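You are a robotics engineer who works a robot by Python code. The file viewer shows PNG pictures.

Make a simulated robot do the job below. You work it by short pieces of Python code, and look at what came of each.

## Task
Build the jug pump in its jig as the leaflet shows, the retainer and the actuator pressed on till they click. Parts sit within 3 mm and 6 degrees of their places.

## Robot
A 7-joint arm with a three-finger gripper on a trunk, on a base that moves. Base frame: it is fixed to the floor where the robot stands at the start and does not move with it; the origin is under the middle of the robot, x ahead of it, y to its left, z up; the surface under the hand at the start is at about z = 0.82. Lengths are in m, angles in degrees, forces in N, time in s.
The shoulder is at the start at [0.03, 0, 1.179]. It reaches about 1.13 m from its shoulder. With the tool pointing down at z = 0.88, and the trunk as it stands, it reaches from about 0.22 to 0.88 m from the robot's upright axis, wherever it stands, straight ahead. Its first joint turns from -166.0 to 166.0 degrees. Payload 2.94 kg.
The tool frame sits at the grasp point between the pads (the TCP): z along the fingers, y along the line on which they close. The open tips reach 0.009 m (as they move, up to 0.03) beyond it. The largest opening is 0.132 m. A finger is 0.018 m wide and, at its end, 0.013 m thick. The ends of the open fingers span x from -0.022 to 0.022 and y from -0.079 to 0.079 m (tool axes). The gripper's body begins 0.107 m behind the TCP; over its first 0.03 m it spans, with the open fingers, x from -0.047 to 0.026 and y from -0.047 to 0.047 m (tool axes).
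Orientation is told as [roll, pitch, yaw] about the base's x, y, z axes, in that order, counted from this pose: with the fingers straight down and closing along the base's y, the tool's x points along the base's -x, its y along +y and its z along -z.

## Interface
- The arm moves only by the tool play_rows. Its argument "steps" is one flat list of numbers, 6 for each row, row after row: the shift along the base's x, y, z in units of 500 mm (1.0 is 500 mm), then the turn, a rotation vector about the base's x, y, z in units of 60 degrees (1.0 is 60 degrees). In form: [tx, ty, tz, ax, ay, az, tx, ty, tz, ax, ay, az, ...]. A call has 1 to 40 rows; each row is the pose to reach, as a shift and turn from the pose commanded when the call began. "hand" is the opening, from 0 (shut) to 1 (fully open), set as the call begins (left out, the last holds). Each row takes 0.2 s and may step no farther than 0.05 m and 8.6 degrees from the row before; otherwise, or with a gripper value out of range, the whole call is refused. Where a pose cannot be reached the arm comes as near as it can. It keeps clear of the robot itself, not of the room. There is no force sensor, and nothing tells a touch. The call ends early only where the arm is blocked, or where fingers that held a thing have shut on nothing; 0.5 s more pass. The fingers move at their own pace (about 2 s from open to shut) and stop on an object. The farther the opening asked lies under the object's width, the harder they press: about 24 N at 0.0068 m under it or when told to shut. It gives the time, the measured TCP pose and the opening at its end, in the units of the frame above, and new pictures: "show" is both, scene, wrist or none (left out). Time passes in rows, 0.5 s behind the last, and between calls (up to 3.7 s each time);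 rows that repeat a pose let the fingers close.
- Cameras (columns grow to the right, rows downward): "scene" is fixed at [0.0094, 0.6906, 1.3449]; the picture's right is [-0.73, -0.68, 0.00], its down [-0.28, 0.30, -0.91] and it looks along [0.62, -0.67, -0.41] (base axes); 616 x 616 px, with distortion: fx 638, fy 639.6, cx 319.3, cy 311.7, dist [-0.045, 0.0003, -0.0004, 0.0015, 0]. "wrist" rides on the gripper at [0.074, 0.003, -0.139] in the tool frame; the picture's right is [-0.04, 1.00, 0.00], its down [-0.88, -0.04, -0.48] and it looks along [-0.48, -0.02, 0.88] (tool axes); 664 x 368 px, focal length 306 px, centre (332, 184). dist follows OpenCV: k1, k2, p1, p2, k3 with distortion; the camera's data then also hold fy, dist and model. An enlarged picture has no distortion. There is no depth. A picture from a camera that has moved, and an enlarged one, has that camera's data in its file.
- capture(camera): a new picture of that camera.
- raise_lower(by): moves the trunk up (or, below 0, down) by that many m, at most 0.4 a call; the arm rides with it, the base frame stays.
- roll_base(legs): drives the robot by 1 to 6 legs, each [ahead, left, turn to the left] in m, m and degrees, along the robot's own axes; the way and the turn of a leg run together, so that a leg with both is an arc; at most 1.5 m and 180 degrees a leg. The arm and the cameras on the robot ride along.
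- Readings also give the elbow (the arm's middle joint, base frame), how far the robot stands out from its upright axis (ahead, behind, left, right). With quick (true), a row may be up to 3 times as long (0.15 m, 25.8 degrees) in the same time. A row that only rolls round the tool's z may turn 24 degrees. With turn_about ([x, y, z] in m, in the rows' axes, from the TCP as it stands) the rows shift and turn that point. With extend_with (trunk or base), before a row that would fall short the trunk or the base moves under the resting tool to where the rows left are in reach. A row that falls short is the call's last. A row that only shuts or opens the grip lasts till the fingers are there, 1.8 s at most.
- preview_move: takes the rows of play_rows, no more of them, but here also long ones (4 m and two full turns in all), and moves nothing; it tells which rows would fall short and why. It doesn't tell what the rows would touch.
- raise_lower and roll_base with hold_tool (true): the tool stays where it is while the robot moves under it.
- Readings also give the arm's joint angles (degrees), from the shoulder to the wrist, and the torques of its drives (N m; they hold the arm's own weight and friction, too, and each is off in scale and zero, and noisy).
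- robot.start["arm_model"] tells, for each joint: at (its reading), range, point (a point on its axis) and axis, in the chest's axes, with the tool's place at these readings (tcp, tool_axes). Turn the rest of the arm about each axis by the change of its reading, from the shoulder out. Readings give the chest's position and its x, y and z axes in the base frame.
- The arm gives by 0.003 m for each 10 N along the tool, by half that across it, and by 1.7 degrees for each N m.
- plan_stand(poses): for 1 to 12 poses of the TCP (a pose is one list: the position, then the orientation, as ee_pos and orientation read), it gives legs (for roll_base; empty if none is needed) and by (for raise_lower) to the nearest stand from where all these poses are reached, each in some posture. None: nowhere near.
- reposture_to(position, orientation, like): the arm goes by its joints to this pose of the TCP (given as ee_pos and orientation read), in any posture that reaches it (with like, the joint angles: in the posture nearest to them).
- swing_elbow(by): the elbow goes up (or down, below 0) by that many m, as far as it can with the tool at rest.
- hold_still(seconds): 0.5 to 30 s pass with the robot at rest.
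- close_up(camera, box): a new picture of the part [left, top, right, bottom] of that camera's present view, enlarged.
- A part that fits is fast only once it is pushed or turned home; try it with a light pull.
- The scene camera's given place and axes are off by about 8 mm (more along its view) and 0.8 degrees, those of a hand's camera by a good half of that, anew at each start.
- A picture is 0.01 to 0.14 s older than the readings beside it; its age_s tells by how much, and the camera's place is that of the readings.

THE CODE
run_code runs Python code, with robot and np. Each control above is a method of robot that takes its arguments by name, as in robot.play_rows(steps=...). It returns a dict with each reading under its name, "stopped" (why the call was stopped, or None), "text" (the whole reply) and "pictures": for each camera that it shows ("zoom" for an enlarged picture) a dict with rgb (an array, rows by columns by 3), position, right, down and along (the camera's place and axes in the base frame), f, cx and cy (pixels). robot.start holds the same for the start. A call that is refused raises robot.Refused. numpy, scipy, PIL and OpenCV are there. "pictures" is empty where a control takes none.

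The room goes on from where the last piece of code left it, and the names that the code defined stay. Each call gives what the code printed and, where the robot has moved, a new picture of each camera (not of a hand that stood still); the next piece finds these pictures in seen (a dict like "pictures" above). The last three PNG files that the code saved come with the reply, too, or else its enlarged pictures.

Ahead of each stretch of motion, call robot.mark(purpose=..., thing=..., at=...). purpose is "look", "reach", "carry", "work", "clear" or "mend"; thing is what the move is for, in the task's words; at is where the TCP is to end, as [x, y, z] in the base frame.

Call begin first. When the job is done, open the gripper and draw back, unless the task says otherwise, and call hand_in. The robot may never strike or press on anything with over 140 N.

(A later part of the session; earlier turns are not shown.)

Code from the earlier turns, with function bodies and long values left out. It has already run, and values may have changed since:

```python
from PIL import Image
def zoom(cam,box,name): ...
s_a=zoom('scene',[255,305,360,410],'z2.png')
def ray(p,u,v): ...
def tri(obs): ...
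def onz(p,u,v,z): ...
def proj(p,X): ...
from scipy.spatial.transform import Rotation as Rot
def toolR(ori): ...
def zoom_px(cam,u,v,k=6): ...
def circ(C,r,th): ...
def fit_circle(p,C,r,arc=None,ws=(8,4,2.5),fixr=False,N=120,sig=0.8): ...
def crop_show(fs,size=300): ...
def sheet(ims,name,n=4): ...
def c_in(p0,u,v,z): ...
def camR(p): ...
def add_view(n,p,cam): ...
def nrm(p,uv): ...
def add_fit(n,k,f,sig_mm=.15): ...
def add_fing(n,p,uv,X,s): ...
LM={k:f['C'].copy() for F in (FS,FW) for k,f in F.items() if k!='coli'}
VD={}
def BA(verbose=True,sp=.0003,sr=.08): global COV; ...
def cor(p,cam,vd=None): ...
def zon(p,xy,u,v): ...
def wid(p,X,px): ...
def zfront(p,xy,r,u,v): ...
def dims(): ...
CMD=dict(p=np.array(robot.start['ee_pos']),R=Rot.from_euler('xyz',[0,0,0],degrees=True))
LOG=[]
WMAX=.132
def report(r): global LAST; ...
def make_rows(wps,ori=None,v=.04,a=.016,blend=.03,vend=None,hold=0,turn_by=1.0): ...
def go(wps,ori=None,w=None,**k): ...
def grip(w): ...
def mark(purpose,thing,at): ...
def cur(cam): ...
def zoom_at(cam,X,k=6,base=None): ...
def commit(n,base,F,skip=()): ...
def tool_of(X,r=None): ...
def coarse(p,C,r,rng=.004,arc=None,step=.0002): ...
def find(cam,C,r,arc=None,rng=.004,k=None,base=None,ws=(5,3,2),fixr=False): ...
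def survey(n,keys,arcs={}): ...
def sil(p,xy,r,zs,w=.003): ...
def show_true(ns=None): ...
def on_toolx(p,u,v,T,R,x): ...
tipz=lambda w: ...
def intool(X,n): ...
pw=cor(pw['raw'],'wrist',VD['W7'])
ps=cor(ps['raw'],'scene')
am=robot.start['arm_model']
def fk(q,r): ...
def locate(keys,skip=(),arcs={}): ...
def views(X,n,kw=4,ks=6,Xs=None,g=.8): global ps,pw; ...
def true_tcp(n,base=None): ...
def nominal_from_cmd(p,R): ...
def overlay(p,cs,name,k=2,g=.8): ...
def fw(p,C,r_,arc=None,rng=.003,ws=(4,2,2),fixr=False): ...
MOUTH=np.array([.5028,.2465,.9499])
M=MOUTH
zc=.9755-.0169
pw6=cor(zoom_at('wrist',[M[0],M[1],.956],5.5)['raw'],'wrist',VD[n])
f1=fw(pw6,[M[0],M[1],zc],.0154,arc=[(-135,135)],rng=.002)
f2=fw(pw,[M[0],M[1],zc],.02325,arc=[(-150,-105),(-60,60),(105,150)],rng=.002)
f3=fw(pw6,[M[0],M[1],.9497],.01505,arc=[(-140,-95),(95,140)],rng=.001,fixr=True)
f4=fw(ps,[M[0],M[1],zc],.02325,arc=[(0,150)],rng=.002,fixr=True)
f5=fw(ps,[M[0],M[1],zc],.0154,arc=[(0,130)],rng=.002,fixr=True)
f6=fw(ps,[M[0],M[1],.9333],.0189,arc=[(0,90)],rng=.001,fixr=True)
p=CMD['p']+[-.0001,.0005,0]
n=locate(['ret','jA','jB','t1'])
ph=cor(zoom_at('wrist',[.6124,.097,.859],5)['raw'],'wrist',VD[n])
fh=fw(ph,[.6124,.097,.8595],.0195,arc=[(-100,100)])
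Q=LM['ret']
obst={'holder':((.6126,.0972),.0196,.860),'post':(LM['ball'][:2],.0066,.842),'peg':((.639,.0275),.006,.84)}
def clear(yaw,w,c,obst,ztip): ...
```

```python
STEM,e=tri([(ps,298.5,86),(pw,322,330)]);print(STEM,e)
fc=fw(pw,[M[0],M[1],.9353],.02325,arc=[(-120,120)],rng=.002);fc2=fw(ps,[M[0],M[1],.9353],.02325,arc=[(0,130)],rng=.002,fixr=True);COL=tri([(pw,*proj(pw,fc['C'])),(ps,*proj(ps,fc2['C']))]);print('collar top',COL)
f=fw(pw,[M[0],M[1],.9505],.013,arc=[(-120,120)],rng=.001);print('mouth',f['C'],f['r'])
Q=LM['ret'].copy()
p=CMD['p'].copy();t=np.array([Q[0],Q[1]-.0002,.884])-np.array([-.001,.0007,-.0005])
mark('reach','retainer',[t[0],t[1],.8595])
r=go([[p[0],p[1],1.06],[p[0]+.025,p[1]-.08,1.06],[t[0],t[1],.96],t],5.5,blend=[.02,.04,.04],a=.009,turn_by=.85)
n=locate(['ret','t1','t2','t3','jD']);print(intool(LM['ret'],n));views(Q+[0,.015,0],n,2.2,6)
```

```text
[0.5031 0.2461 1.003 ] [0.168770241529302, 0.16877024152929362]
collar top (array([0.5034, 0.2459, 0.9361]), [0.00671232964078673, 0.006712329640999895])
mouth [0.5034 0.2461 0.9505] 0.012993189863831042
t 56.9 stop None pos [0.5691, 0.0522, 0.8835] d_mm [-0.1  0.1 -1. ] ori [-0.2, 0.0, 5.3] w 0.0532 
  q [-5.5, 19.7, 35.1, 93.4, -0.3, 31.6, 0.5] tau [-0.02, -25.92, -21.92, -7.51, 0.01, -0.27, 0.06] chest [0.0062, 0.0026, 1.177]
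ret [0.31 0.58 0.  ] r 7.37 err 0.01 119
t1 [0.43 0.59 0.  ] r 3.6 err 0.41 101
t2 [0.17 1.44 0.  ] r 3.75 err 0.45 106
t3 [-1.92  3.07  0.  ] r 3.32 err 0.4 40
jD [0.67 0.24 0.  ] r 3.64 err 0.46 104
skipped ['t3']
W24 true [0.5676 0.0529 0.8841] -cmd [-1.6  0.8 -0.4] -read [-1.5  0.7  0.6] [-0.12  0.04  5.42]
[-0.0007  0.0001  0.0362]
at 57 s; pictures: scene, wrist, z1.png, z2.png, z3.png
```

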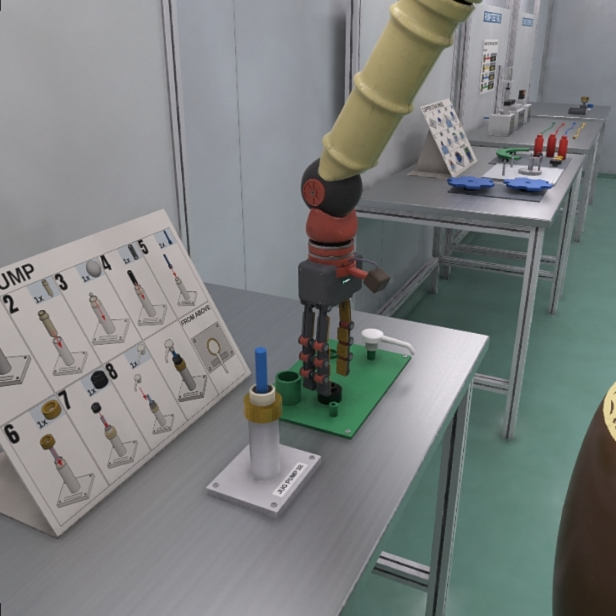

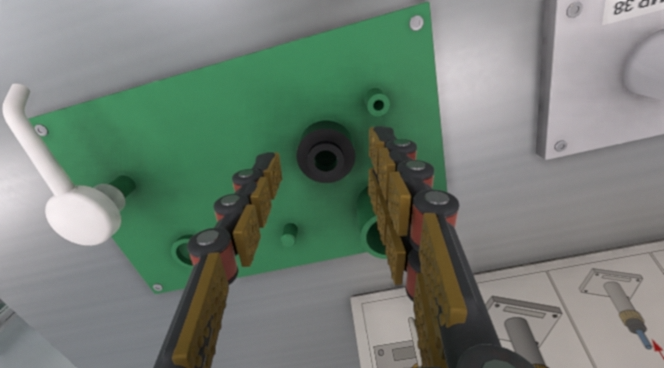

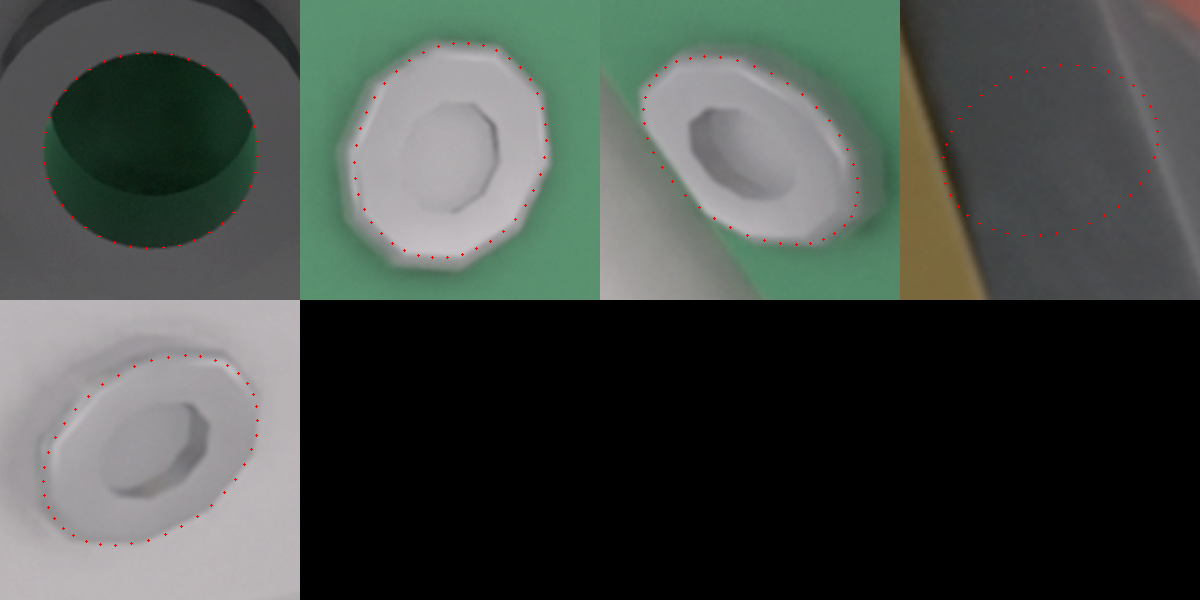

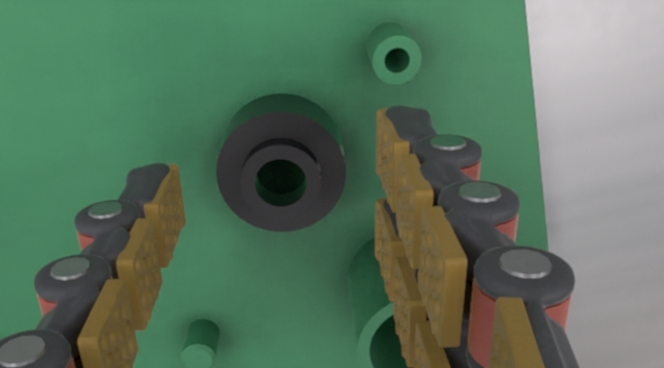

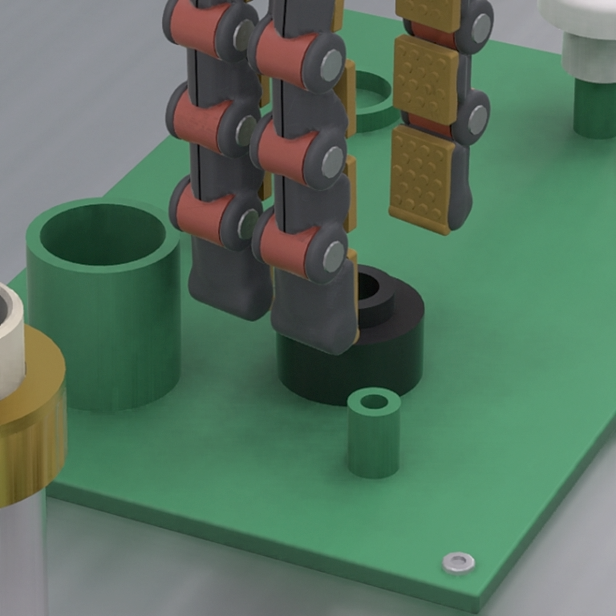

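```python
wact24=cor(zoom_at('wrist',[.602,-.093,.868],4)['raw'],'wrist',VD[n]);wsp24=cor(zoom_at('wrist',[.565,-.105,.865],2.2)['raw'],'wrist',VD[n])
r=go([CMD['p']+[.0003,0,-.0243]],5.5,w=.046,a=.005)
n=locate(['ret','t1','t2','jD','jA']);print(intool(LM['ret'],n));views(Q+[0,.015,0],n,2.2,6)
```

```text
t 58.1 stop None pos [0.5686, 0.0515, 0.8592] d_mm [-0.9 -0.6 -1. ] ori [-0.3, 0.1, 5.3] w 0.0463 
  q [-5.6, 21.9, 36.1, 92.4, -0.4, 29.5, 0.6] tau [0.35, -26.21, -21.84, -7.51, 0.18, -0.26, 0.03] chest [0.0061, 0.0027, 1.177]
ret [ 0.14 -0.88  0.  ] r 7.38 err 0.13 120
t1 [ 0.41 -1.1   0.  ] r 3.76 err 0.47 107
t2 [ 0.4  -0.52  0.  ] r 3.76 err 0.59 95
jD [-0.04 -1.66  0.  ] r 3.86 err 0.37 98
jA [ 1.32 -3.    0.  ] r 3.91 err 0.42 55
skipped ['jA']
W25 true [0.5678 0.0532 0.8596] -cmd [-1.7  1.1 -0.6] -read [-0.8  1.7  0.4] [-0.17  0.07  5.44]
[-0.0006 -0.0003  0.0118]
at 58 s; pictures: scene, wrist, z1.png, z2.png, z3.png
```

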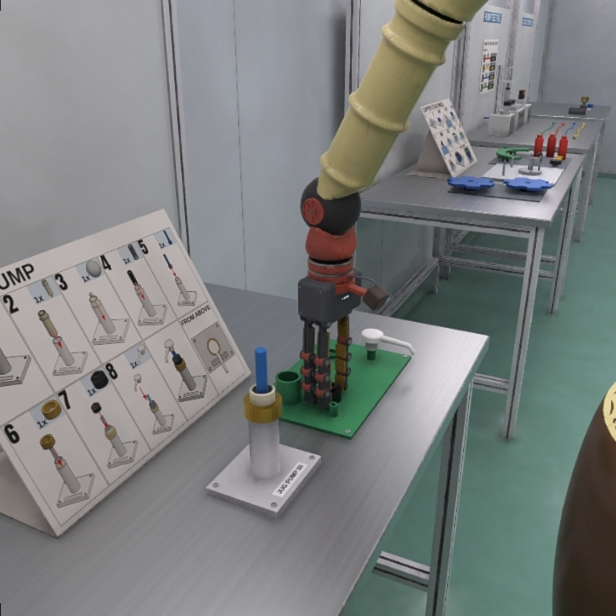

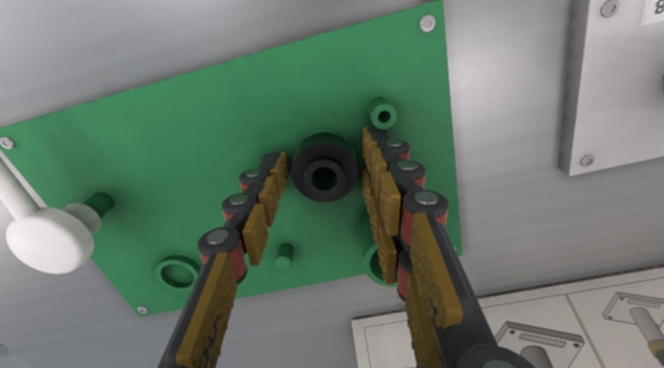

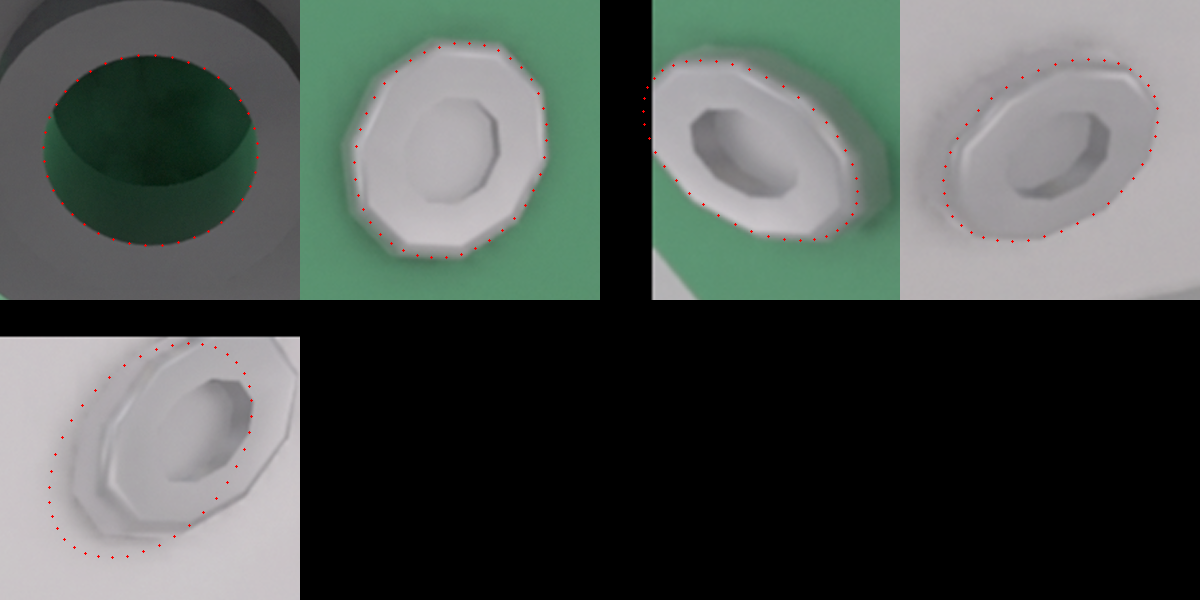

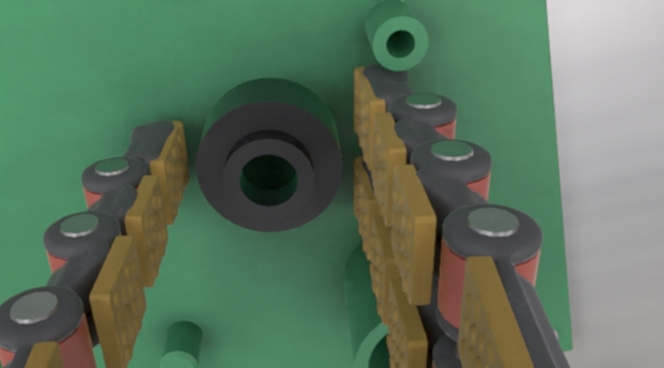

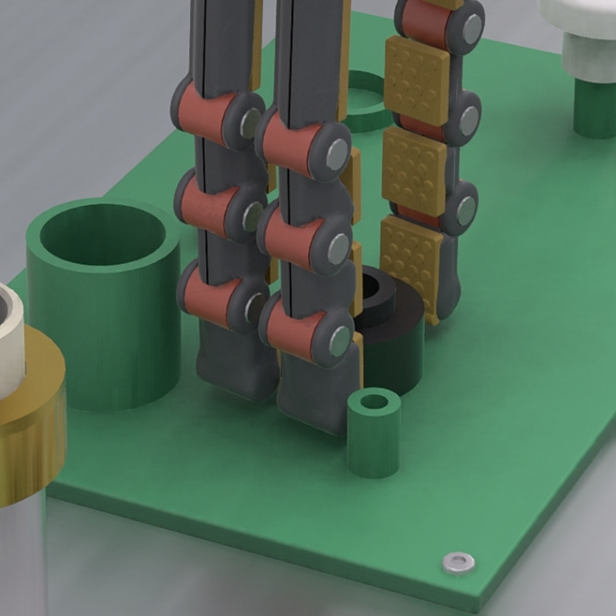

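```python
r=grip(.026)
if r['grip_width']>.033:
    p=CMD['p'].copy();t=np.array([STEM[0],STEM[1],1.0275])-np.array([-.001,.0010,-.0003])
    mark('carry','retainer',t)
    r=go([[p[0],p[1],.96],[p[0]-.033,p[1]+.095,1.06],[t[0],t[1],1.06],t],0,blend=[.045,.045,.02],a=.008,v=.036,turn_by=1)
    n=locate(['jA','jB','jC','t1','t2','t3']);views(STEM+[0,0,.006],n,4.2,8,Xs=STEM+[0,0,-.012],g=.5)
```

```text
t 59.1 stop None pos [0.5691, 0.0521, 0.8605] d_mm [-0.4  0.   0.3] ori [-0.3, 0.1, 5.3] w 0.0362 
  q [-5.5, 22.0, 36.0, 92.2, -0.5, 29.6, 0.7] tau [0.37, -26.57, -22.26, -7.16, 0.19, -0.18, 0.02] chest [0.0062, 0.0027, 1.177]
t 62.6 stop None pos [0.5033, 0.245, 1.0263] d_mm [-0.8 -0.1 -1.5] ori [0.0, 0.1, 0.0] w 0.0362 
  q [-27.2, 8.3, 28.7, 96.7, 0.1, 46.1, 27.1] tau [-0.2, -22.3, -22.54, -10.18, 0.09, -0.16, 0.09] chest [0.004, 0.0033, 1.1778]
jA [-0.26 -0.44  0.  ] r 3.74 err 0.4 109
jB [-0.17 -0.13  0.  ] r 3.92 err 0.3 120
jC [-0.02 -0.03  0.  ] r 3.59 err 0.33 116
t1 [-0.17 -0.39  0.  ] r 3.77 err 0.26 120
t2 [ 0.05 -0.39  0.  ] r 3.8 err 0.38 119
t3 [ 5.34 -0.8   0.  ] r 9.78 err 0.31 19
skipped ['jC', 't3']
W26 true [0.5026 0.2452 1.027 ] -cmd [-1.5  0.1 -0.8] -read [-0.7  0.2  0.7] [0.07 0.2  0.21]
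at 63 s; pictures: scene, wrist, z1.png, z2.png, z3.png
```

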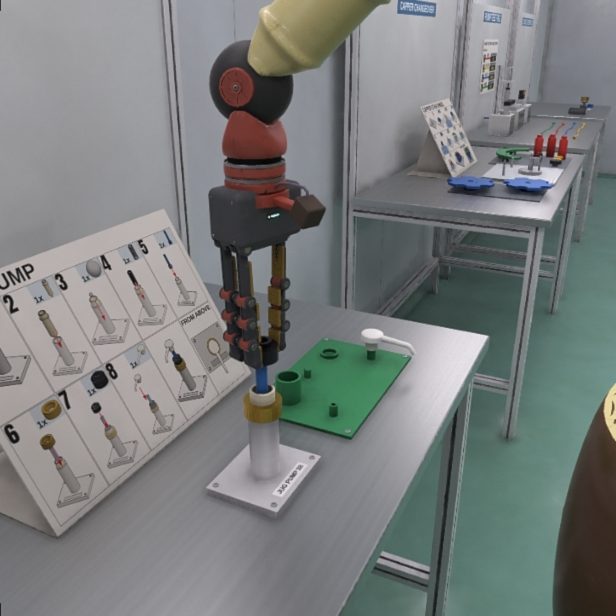

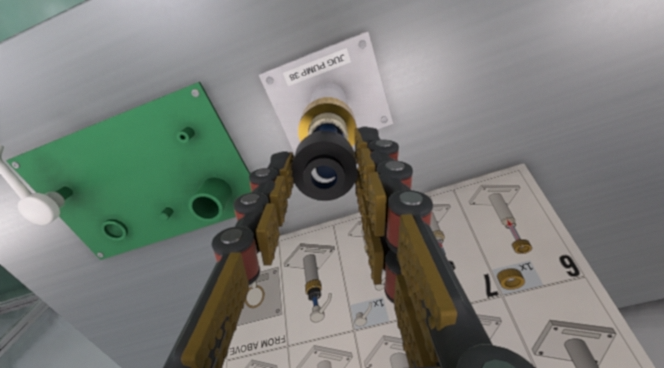

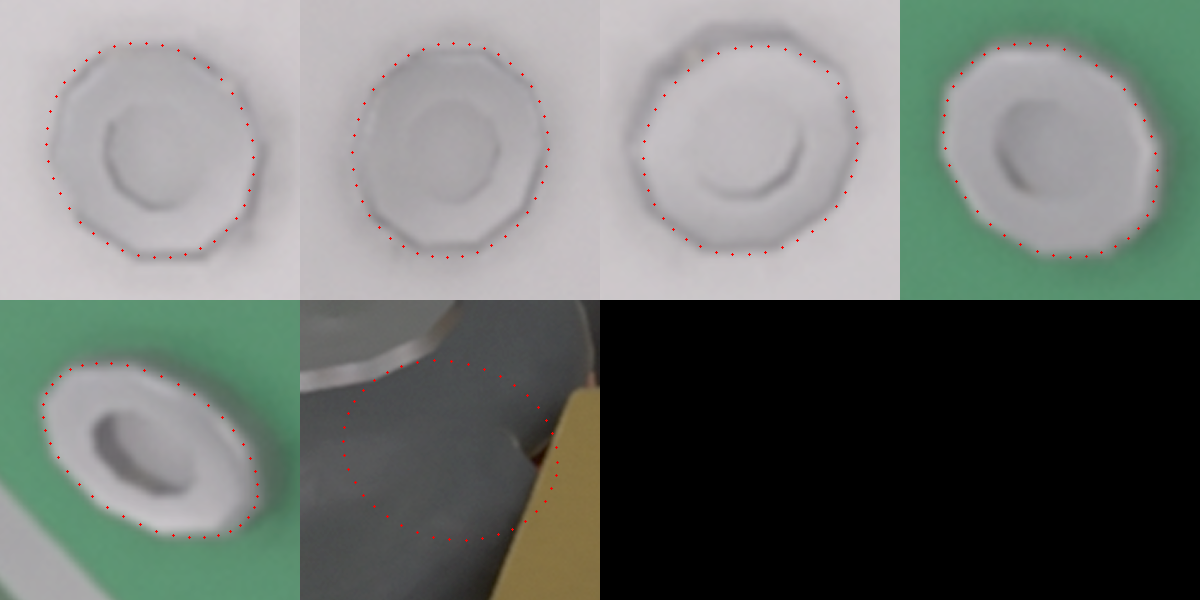

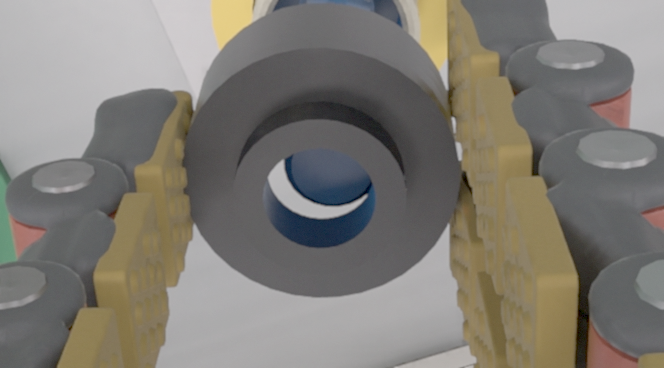

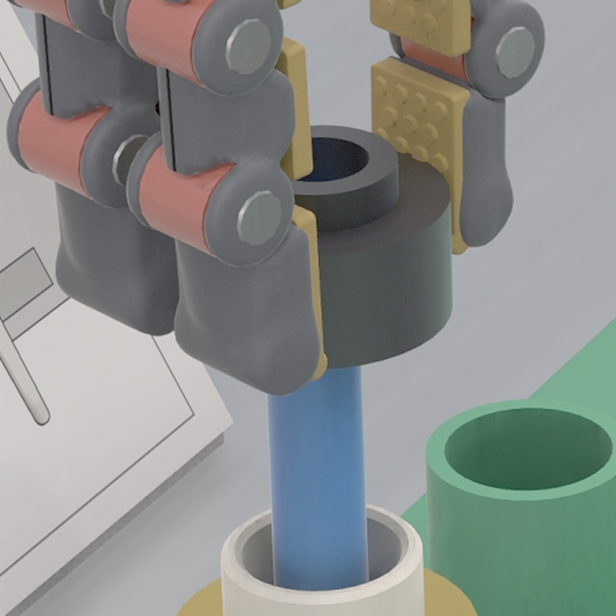

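```python
S=STEM;zr=1.027-.0118
pw6=cor(zoom_at('wrist',[S[0],S[1],1.01],9)['raw'],'wrist',VD[n])
def bright(p,g=.5): q=dict(p);q['rgb']=(255*(p['rgb']/255.)**g).astype(np.uint8);return q
pw6b,psb,pwb=bright(pw6),bright(ps),bright(pw)
f1=fw(pw6b,[S[0],S[1],zr],.00737,rng=.002);f2=fw(pw6b,[S[0],S[1],1.0016],.00695,arc=[(100,260)],rng=.001,fixr=True)
f3=fw(psb,[S[0],S[1],zr],.00737,arc=[(-10,190)],rng=.002,fixr=True);f4=fw(psb,[S[0],S[1],zr-.007],.0187,arc=[(0,130)],rng=.002,fixr=True)
f5=fw(pwb,[S[0],S[1],zr-.007],.0187,arc=[(100,260)],rng=.002)
for f in (f1,f2,f3,f4,f5): print((f['C']-S)*1000,f['r'],f['err'],f['n'])
RT=tri([(pw6,*proj(pw6,f1['C'])),(ps,*proj(ps,f3['C']))]);print(RT,(RT[0]-S)*1000)
print(tri([(pw,*proj(pw,f5['C'])),(ps,*proj(ps,f4['C']))]))
print(sil(ps,S,.007,[.96,.965,.97,.975],.001)[1])
overlay(pw6,[(f['C'],f['r']) for f in (f1,f2)],'z2.png',g=.5);overlay(ps,[(f['C'],f['r']) for f in (f3,f4)],'z3.png',1.5,g=.5)
```

```text
[-0.8831 -1.271  12.1767] 0.0074197815500912185 0.2502706759662109 118
[ 0.4043  0.2538 -1.4233] 0.00695 0.25537062453666926 44
[-1.2841 -0.8577 12.1767] 0.00737 0.24536446639241088 65
[-0.095  -2.3384  5.1767] 0.0187 0.24594767146034746 35
[-0.433  -1.2062  5.1767] 0.019008025363749608 0.21901728641594428 51
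(array([0.5023, 0.2448, 1.0149]), [0.028134462391014557, 0.02813446239104239]) [-0.7388 -1.3028 11.844 ]
(array([0.5021, 0.2448, 1.009 ]), [0.20606128882755853, 0.2060612888273949])
[[ 0.96    0.17    6.85   51.5561]
 [ 0.965   0.15    6.85   49.4242]
 [ 0.97    0.14    6.86   52.4038]
 [ 0.975   0.17    6.87   53.6408]]
at 63 s; pictures: z2.png, z3.png
```

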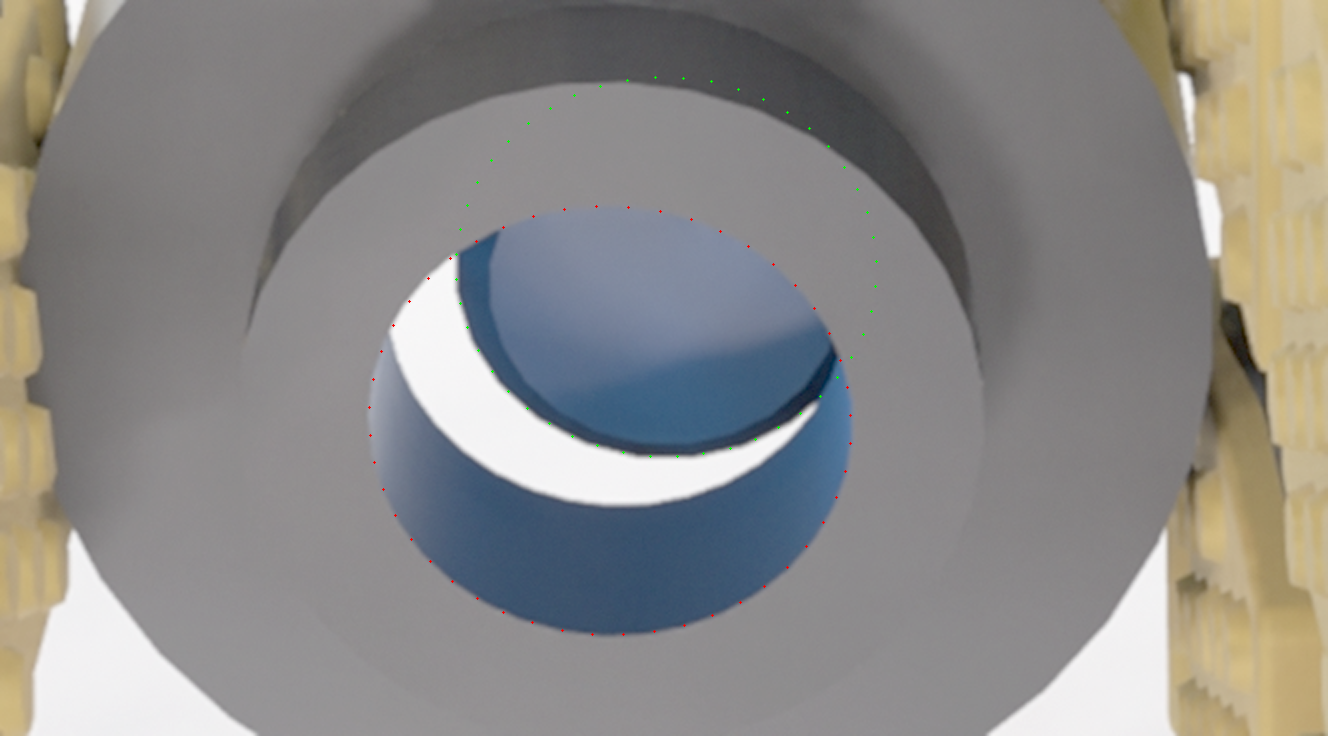

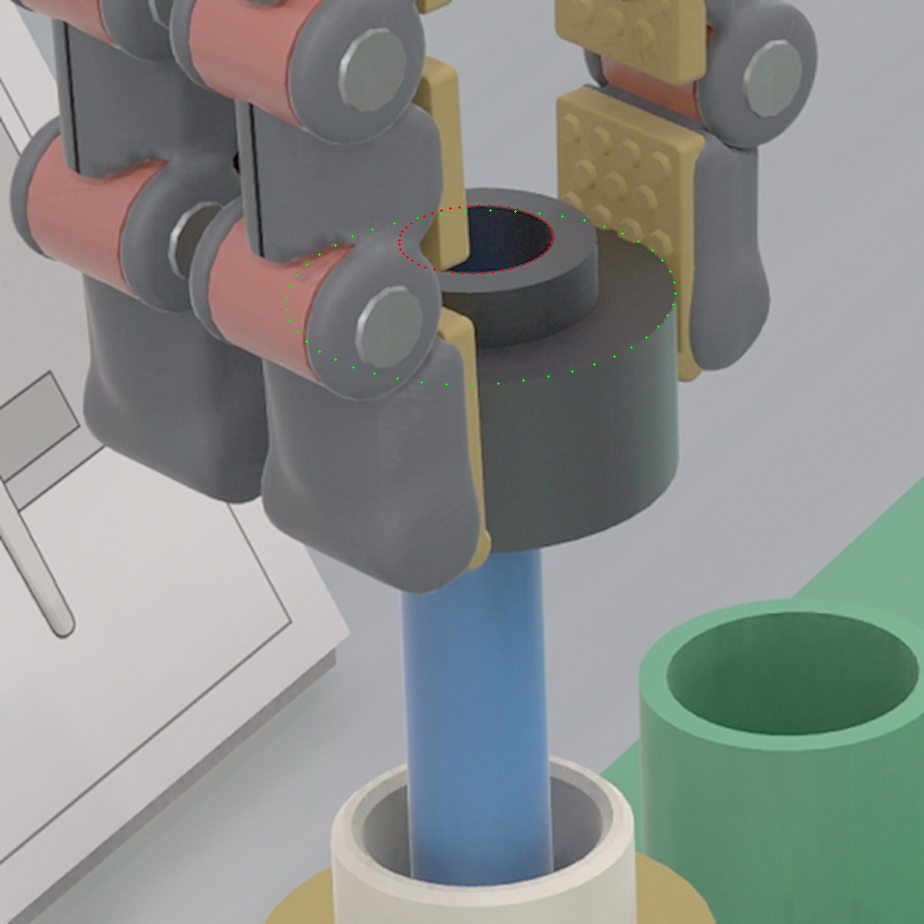

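```python
def steps(ds,w=None,rv=None):
    ds=np.array(ds,float);rows=np.c_[ds/.5,np.zeros((len(ds),3)) if rv is None else np.array(rv)/60];kw={} if w is None else dict(hand=float(w/WMAX))
    r=robot.play_rows(steps=[float(x) for x in rows.ravel()],**kw);CMD['p']=CMD['p']+ds[-1]
    if rv is not None: CMD['R']=Rot.from_rotvec(np.radians(rv[-1]))*CMD['R']
    report(r)
    if r['stopped']: print(r['text'])
    return r
d=np.array([.0007,.0012])
mark('carry','retainer',CMD['p']+[d[0],d[1],-.039])
r=steps([[*d*.7,-.0002],[*d,-.001]]+[[*d,-z] for z in (.003,.006,.011,.019,.027,.034,.038,.039)])
n=locate(['jA','jB','jC','t1']);views(MOUTH+[0,0,.017],n,3.5,8,Xs=MOUTH+[0,0,.01],g=.5)
T,_=true_tcp(n);zr=T[2]-.0121;psb,pwb=bright(ps),bright(pw)
f1=fw(pwb,[S[0],S[1],zr],.0112,arc=[(-120,120)],rng=.002);f3=fw(psb,[S[0],S[1],zr],.0112,arc=[(0,120)],rng=.002,fixr=True)
RT=tri([(pw,*proj(pw,f1['C'])),(ps,*proj(ps,f3['C']))]);print(f1['r'],RT,(RT[0]-S)*1000,intool(RT[0],n))
```

```text
t 64.7 stop None pos [0.5041, 0.2468, 0.9885] d_mm [-0.7  0.5 -0.3] ori [0.0, 0.1, 0.1] w 0.0362 
  q [-27.4, 10.7, 30.7, 96.5, 0.1, 41.9, 27.3] tau [0.79, -23.62, -22.51, -9.11, 0.19, -0.28, -0.01] chest [0.0043, 0.0035, 1.1778]
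jA [0.53 0.46 0.  ] r 3.71 err 0.52 113
jB [0.37 0.75 0.  ] r 3.66 err 0.51 108
jC [1.03 0.91 0.  ] r 3.64 err 0.31 118
t1 [0.68 0.38 0.  ] r 3.77 err 0.27 120
W27 true [0.503  0.2473 0.9883] -cmd [-1.7  1.  -0.5] -read [-1.1  0.5 -0.2] [0.05 0.12 0.23]
0.01152294745498709 (array([0.5026, 0.2469, 0.9764]), [0.1012848244409387, 0.10128482444094229]) [ -0.4893   0.8125 -26.6373] [ 0.0004 -0.0004  0.0119]
at 65 s; pictures: scene, wrist, z1.png, z2.png, z3.png
```

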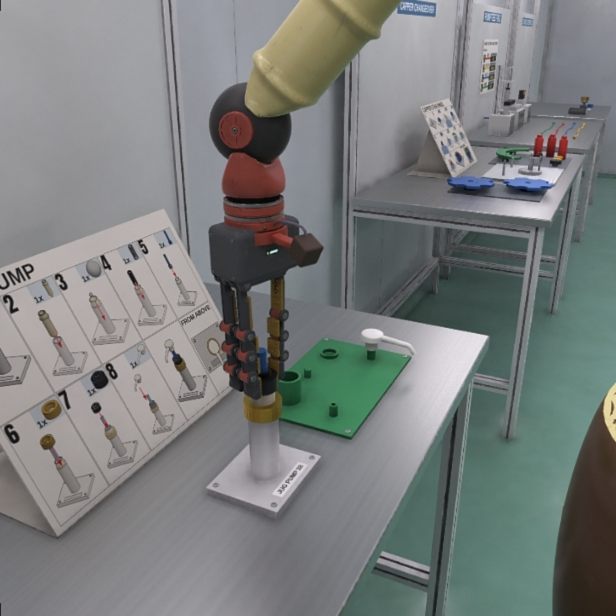

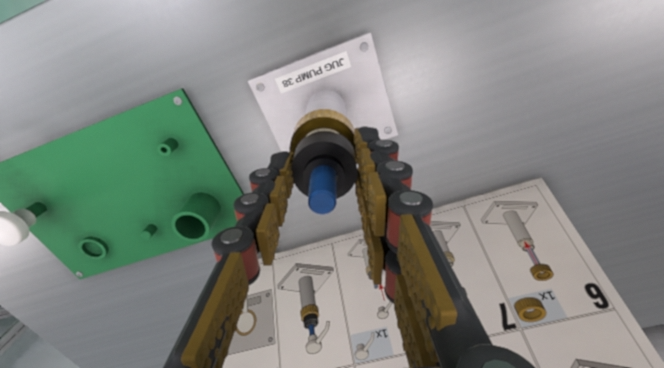

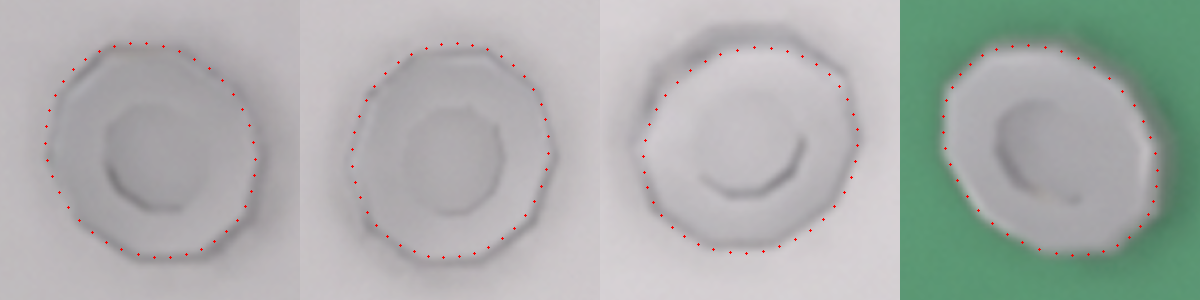

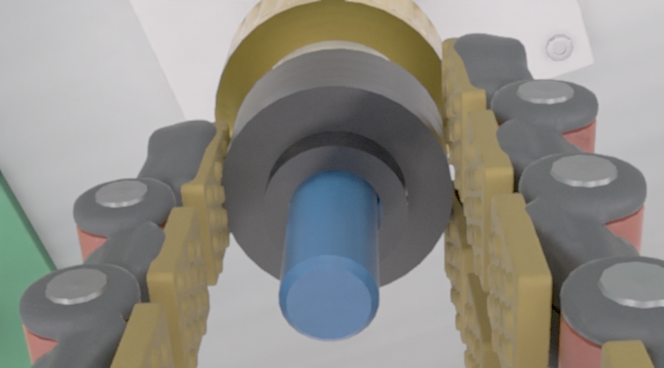

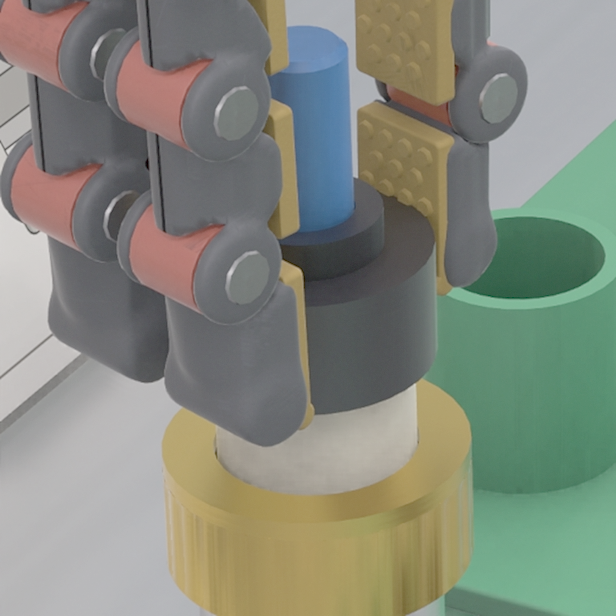

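```python
def jac(q):
    T=np.eye(4);A=[];Pp=[]
    for i in range(7):
        ax=np.array(am['axis'][i])/np.linalg.norm(am['axis'][i]);P=np.array(am['point'][i]);A.append(T[:3,:3]@ax);Pp.append((T@np.r_[P,1])[:3])
        Rm=Rot.from_rotvec(np.radians(q[i]-am['at'][i])*ax).as_matrix();Mx=np.eye(4);Mx[:3,:3]=Rm;Mx[:3,3]=P-Rm@P;T=T@Mx
    X=(T@np.r_[am['tcp'],1])[:3]-[0,0,.025]
    return np.array([np.cross(a,X-p) for a,p in zip(A,Pp)])
TAU0=np.array([.35,-23.8,-22.4,-9.15,.19,-.25,.02])
def force(r=None,t0=None):
    r=r or LAST;Jm=jac(r['joint angles']);w=np.array([1,1,1,1.5,4,4,1]);return -np.linalg.lstsq(Jm*w[:,None],(np.array(r['joint torques'])-(TAU0 if t0 is None else t0))*w,rcond=None)[0].round(1)
print('piston press',force([l[2] for l in LOG if l[2]['t']==40.7][0]))
def ret_state():
    global n,psb,pwb,RT
    n=locate(['jA','jB','jC','t1']);T,_=true_tcp(n);views(MOUTH+[0,0,.008],n,3.5,8,Xs=MOUTH+[0,0,.01],g=.5)
    psb,pwb=bright(ps),bright(pw);zr=T[2]-ZIN[0]
    f1=fw(pwb,[S[0],S[1],zr],.0115,arc=[(-100,100)],rng=.003,fixr=True);f3=fw(psb,[S[0],S[1],zr],.0115,arc=[(0,120)],rng=.004,fixr=True)
    RT=tri([(pw,*proj(pw,f1['C'])),(ps,*proj(ps,f3['C']))]);print('ret top',RT,'in tool',intool(RT[0],n),'F',force())
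    overlay(pw,[(f1['C'],f1['r'])],'z2.png',1.5,g=.5);overlay(ps,[(f3['C'],f3['r'])],'z3.png',1.3,g=.5)
ZIN=[.0119]
d=np.array([.0006,-.0005])
mark('work','retainer',CMD['p']+[d[0],d[1],-.016])
r=steps([[*d*.7,-.0004],[*d,-.0015]]+[[*d,-z] for z in (.004,.008,.012,.016,.020,.023,.025,.025)])
ret_state()
```

```text
piston press [-0.6 -0.6  6.1]
t 66.8 stop None pos [0.5054, 0.2464, 0.9711] d_mm [0.  0.6 7.3] ori [-0.1, 0.1, 0.0] w 0.037 
  q [-27.3, 12.5, 31.5, 95.6, 0.0, 40.4, 27.3] tau [0.71, -13.16, -13.77, -5.51, 0.17, -1.56, 0.05] chest [0.0012, 0.0017, 1.1785]
jA [0.24 0.13 0.  ] r 3.71 err 0.5 110
jB [0.15 0.21 0.  ] r 3.65 err 0.48 105
jC [0.54 0.29 0.  ] r 3.63 err 0.47 118
t1 [0.24 0.19 0.  ] r 3.76 err 0.25 120
skipped ['jC']
W28 true [0.5043 0.2468 0.973 ] -cmd [-1.   1.   9.2] -read [-1.1  0.4  1.9] [0.02 0.06 0.18]
ret top (array([0.504 , 0.2465, 0.961 ]), [0.05655685695144018, 0.05655685695135508]) in tool [ 0.0003 -0.0003  0.012 ] F [-4.3 -1.9 21.7]
at 67 s; pictures: scene, wrist, z1.png, z2.png, z3.png
```

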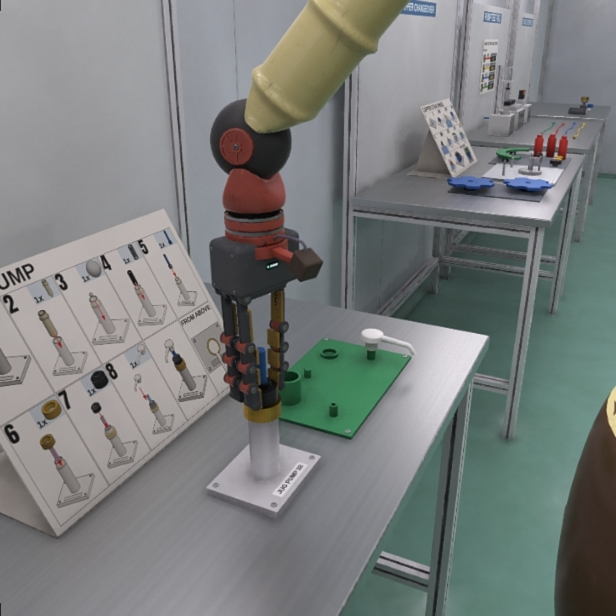

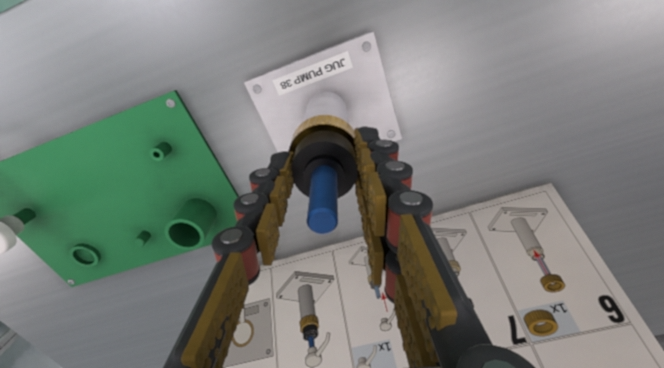

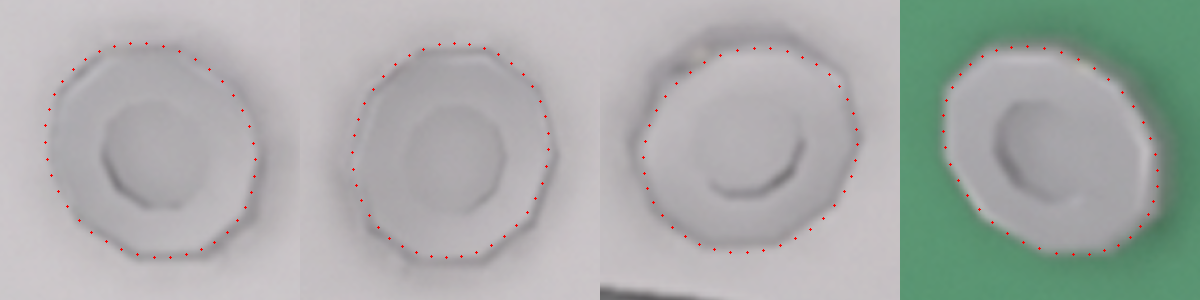

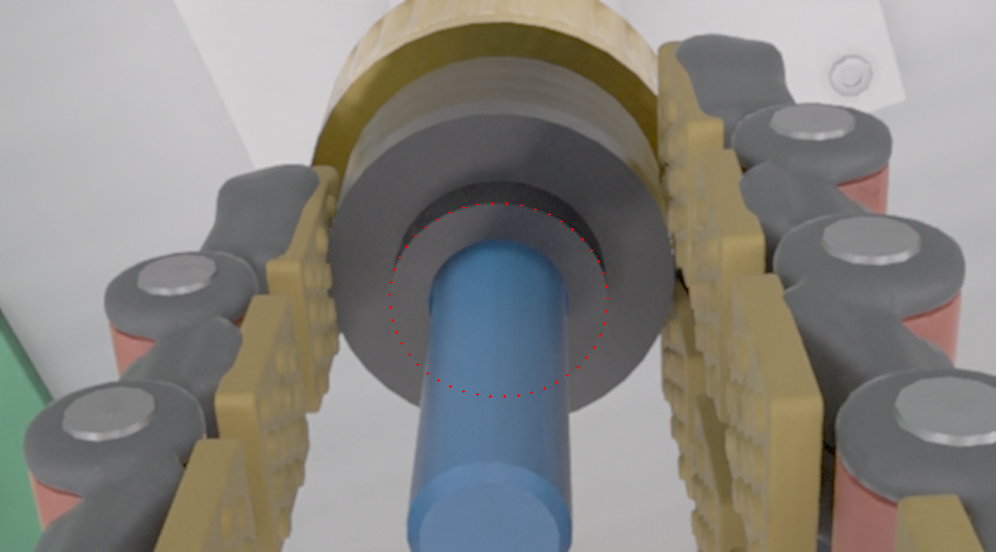

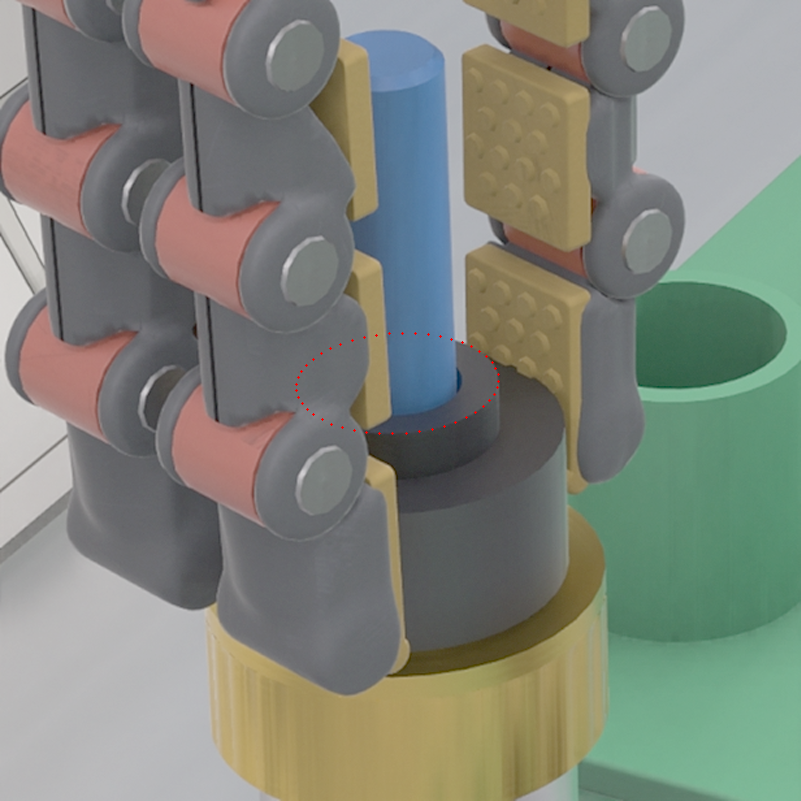

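```python
A=onz(pw6,306,317,1.0149);o,dd=ray(pw6,310,253);Bz=o+dd*(A[0]-o[0])/dd[0];print('hole length',A[2]-Bz[2])
a=cor(s_a,'scene');H=LM['house'];print(H,LM['jig'],'neck top',zfront(a,H,.014,190,187),zon(a,H,190,162.5),'flange top',zfront(a,H,.0189,191,258),'flange bot',zfront(a,H,.0189,191,270))
print('ret bottom',zfront(ps,[.504,.2465],.019,420/1.3,646/1.3),'collar top',zfront(ps,[.504,.2463],.02325,420/1.3,673/1.3),'shoulder',zfront(ps,[.504,.2465],.019,410/1.3,510/1.3))
```

```text
hole length 0.008587708755741552
[0.6129 0.097  0.9359] [0.5033 0.2462 0.93  ] neck top 0.9363496115635062 0.9363461624172077 flange top 0.9192391417813284 flange bot 0.9159128218328652
ret bottom 0.9375853212081591 collar top 0.9366133779236032 shoulder 0.9554149510524399
at 67 s; pictures: none, as the robot has not moved
```

```python
d=np.array([-.0008,-.0004])
r=steps([[*d*.4,-.003],[*d*.8,-.006],[*d,-.008],[*d,-.008]])
ret_state()
```

```text
t 67.7 stop None pos [0.5056, 0.2457, 0.9669] d_mm [ 1.   0.3 11.1] ori [0.0, 0.1, -0.1] w 0.0362 
  q [-27.3, 13.0, 31.7, 95.3, 0.1, 40.0, 27.3] tau [-1.21, -9.76, -10.11, -3.43, 0.37, -1.7, 0.01] chest [0.0013, 0.0016, 1.1772]
jA [-0.53  0.87  0.  ] r 3.89 err 0.31 100
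jB [-0.72  0.4   0.  ] r 3.64 err 0.47 107
jC [-0.63  0.5   0.  ] r 3.6 err 0.39 115
t1 [-0.52  1.    0.  ] r 3.75 err 0.26 119
skipped ['jB', 'jC']
W29 true [0.5052 0.2468 0.9673] -cmd [ 0.6  1.4 11.5] -read [-0.4  1.1  0.4] [0.09 0.03 0.14]
ret top (array([0.5061, 0.2459, 0.9538]), [0.6850964636753749, 0.6850964636755]) in tool [-0.0009 -0.001   0.0135] F [-3.7 -3.7 29. ]
at 68 s; pictures: scene, wrist, z1.png, z2.png, z3.png
```

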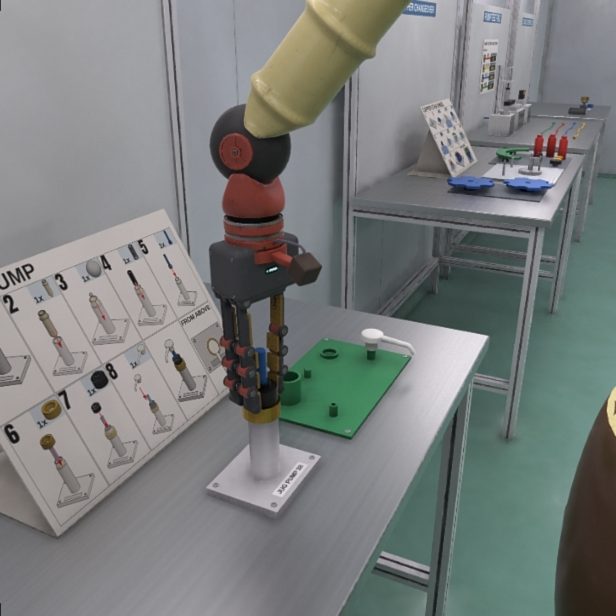

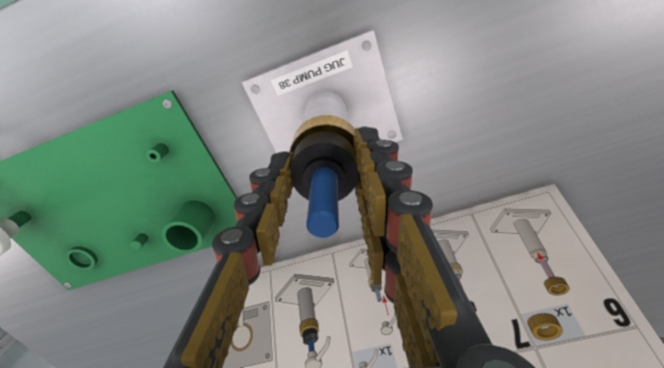

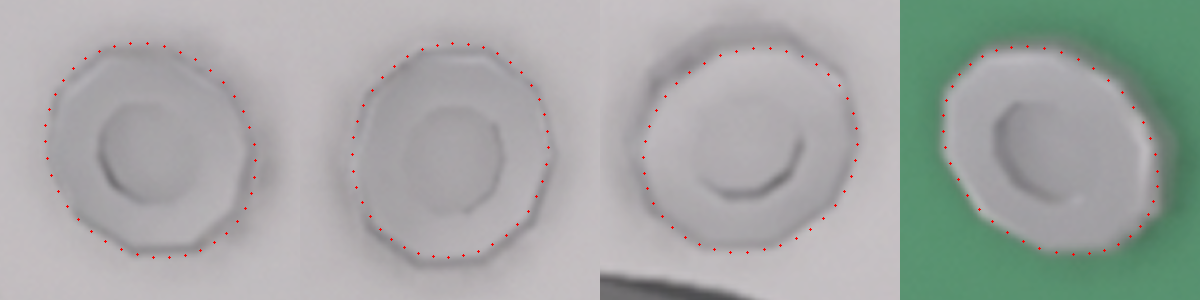

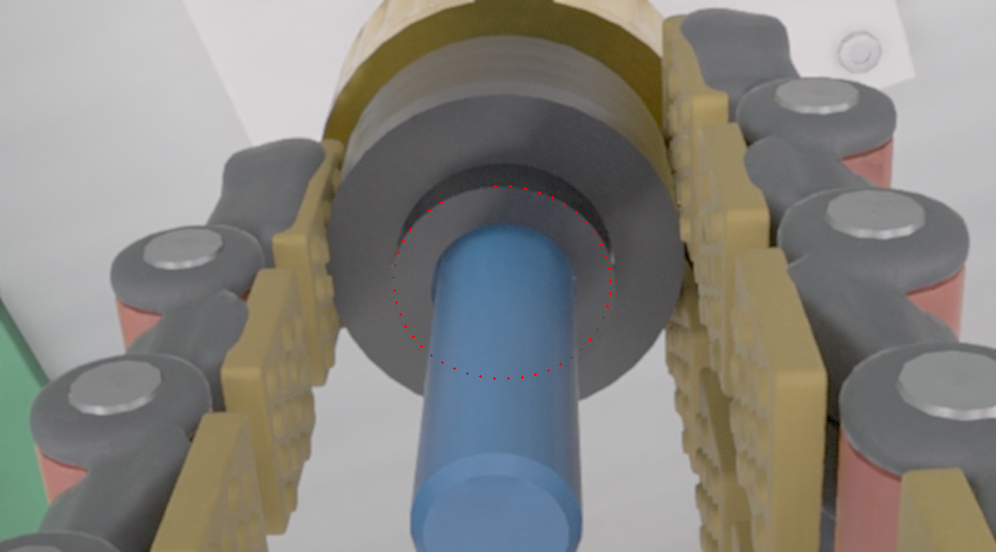

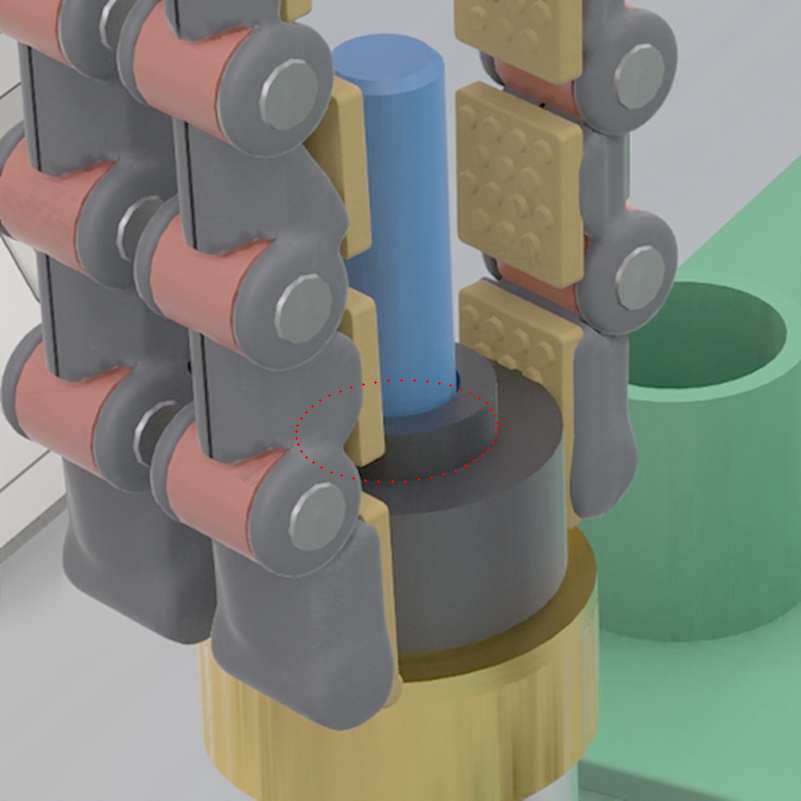

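```python
BOX=[224,350,301,427]
def sfix(box=BOX): return cor(robot.close_up(camera='scene',box=box)['pictures']['zoom'],'scene')
sA=sfix()
d=np.array([.0003,.0001])
mark('work','retainer',CMD['p']+[0,0,.0155])
r=steps([[*d*.3,.004],[*d*.7,.009],[*d,.013],[*d,.0155]])
n=locate(['jA','jB','jC','t1']);print(force())
sB=sfix()
Image.fromarray(np.concatenate([bright(sA)['rgb'],bright(sB)['rgb']],1)).save('z3.png')
```

```text
t 68.9 stop None pos [0.5036, 0.2445, 0.9701] d_mm [-1.3 -1.  -1.2] ori [0.0, 0.0, 0.1] w 0.0362 
  q [-27.3, 12.7, 30.2, 97.3, 0.1, 39.5, 27.1] tau [-0.33, -24.54, -22.48, -9.01, 0.19, 0.19, 0.09] chest [0.0039, 0.0035, 1.1775]
jA [-1.62 -0.53  0.  ] r 3.76 err 0.47 103
jB [-1.72 -0.81  0.  ] r 3.64 err 0.41 109
jC [-1.31 -0.76  0.  ] r 3.88 err 0.39 85
t1 [-1.7  -0.26  0.  ] r 3.77 err 0.26 120
W30 true [0.5036 0.2463 0.9698] -cmd [-1.3  0.8 -1.5] -read [-0.   1.8 -0.3] [0.08 0.02 0.25]
[ 1.5  0.3 -2. ]
at 69 s; pictures: scene, wrist, z1.png, z3.png
```

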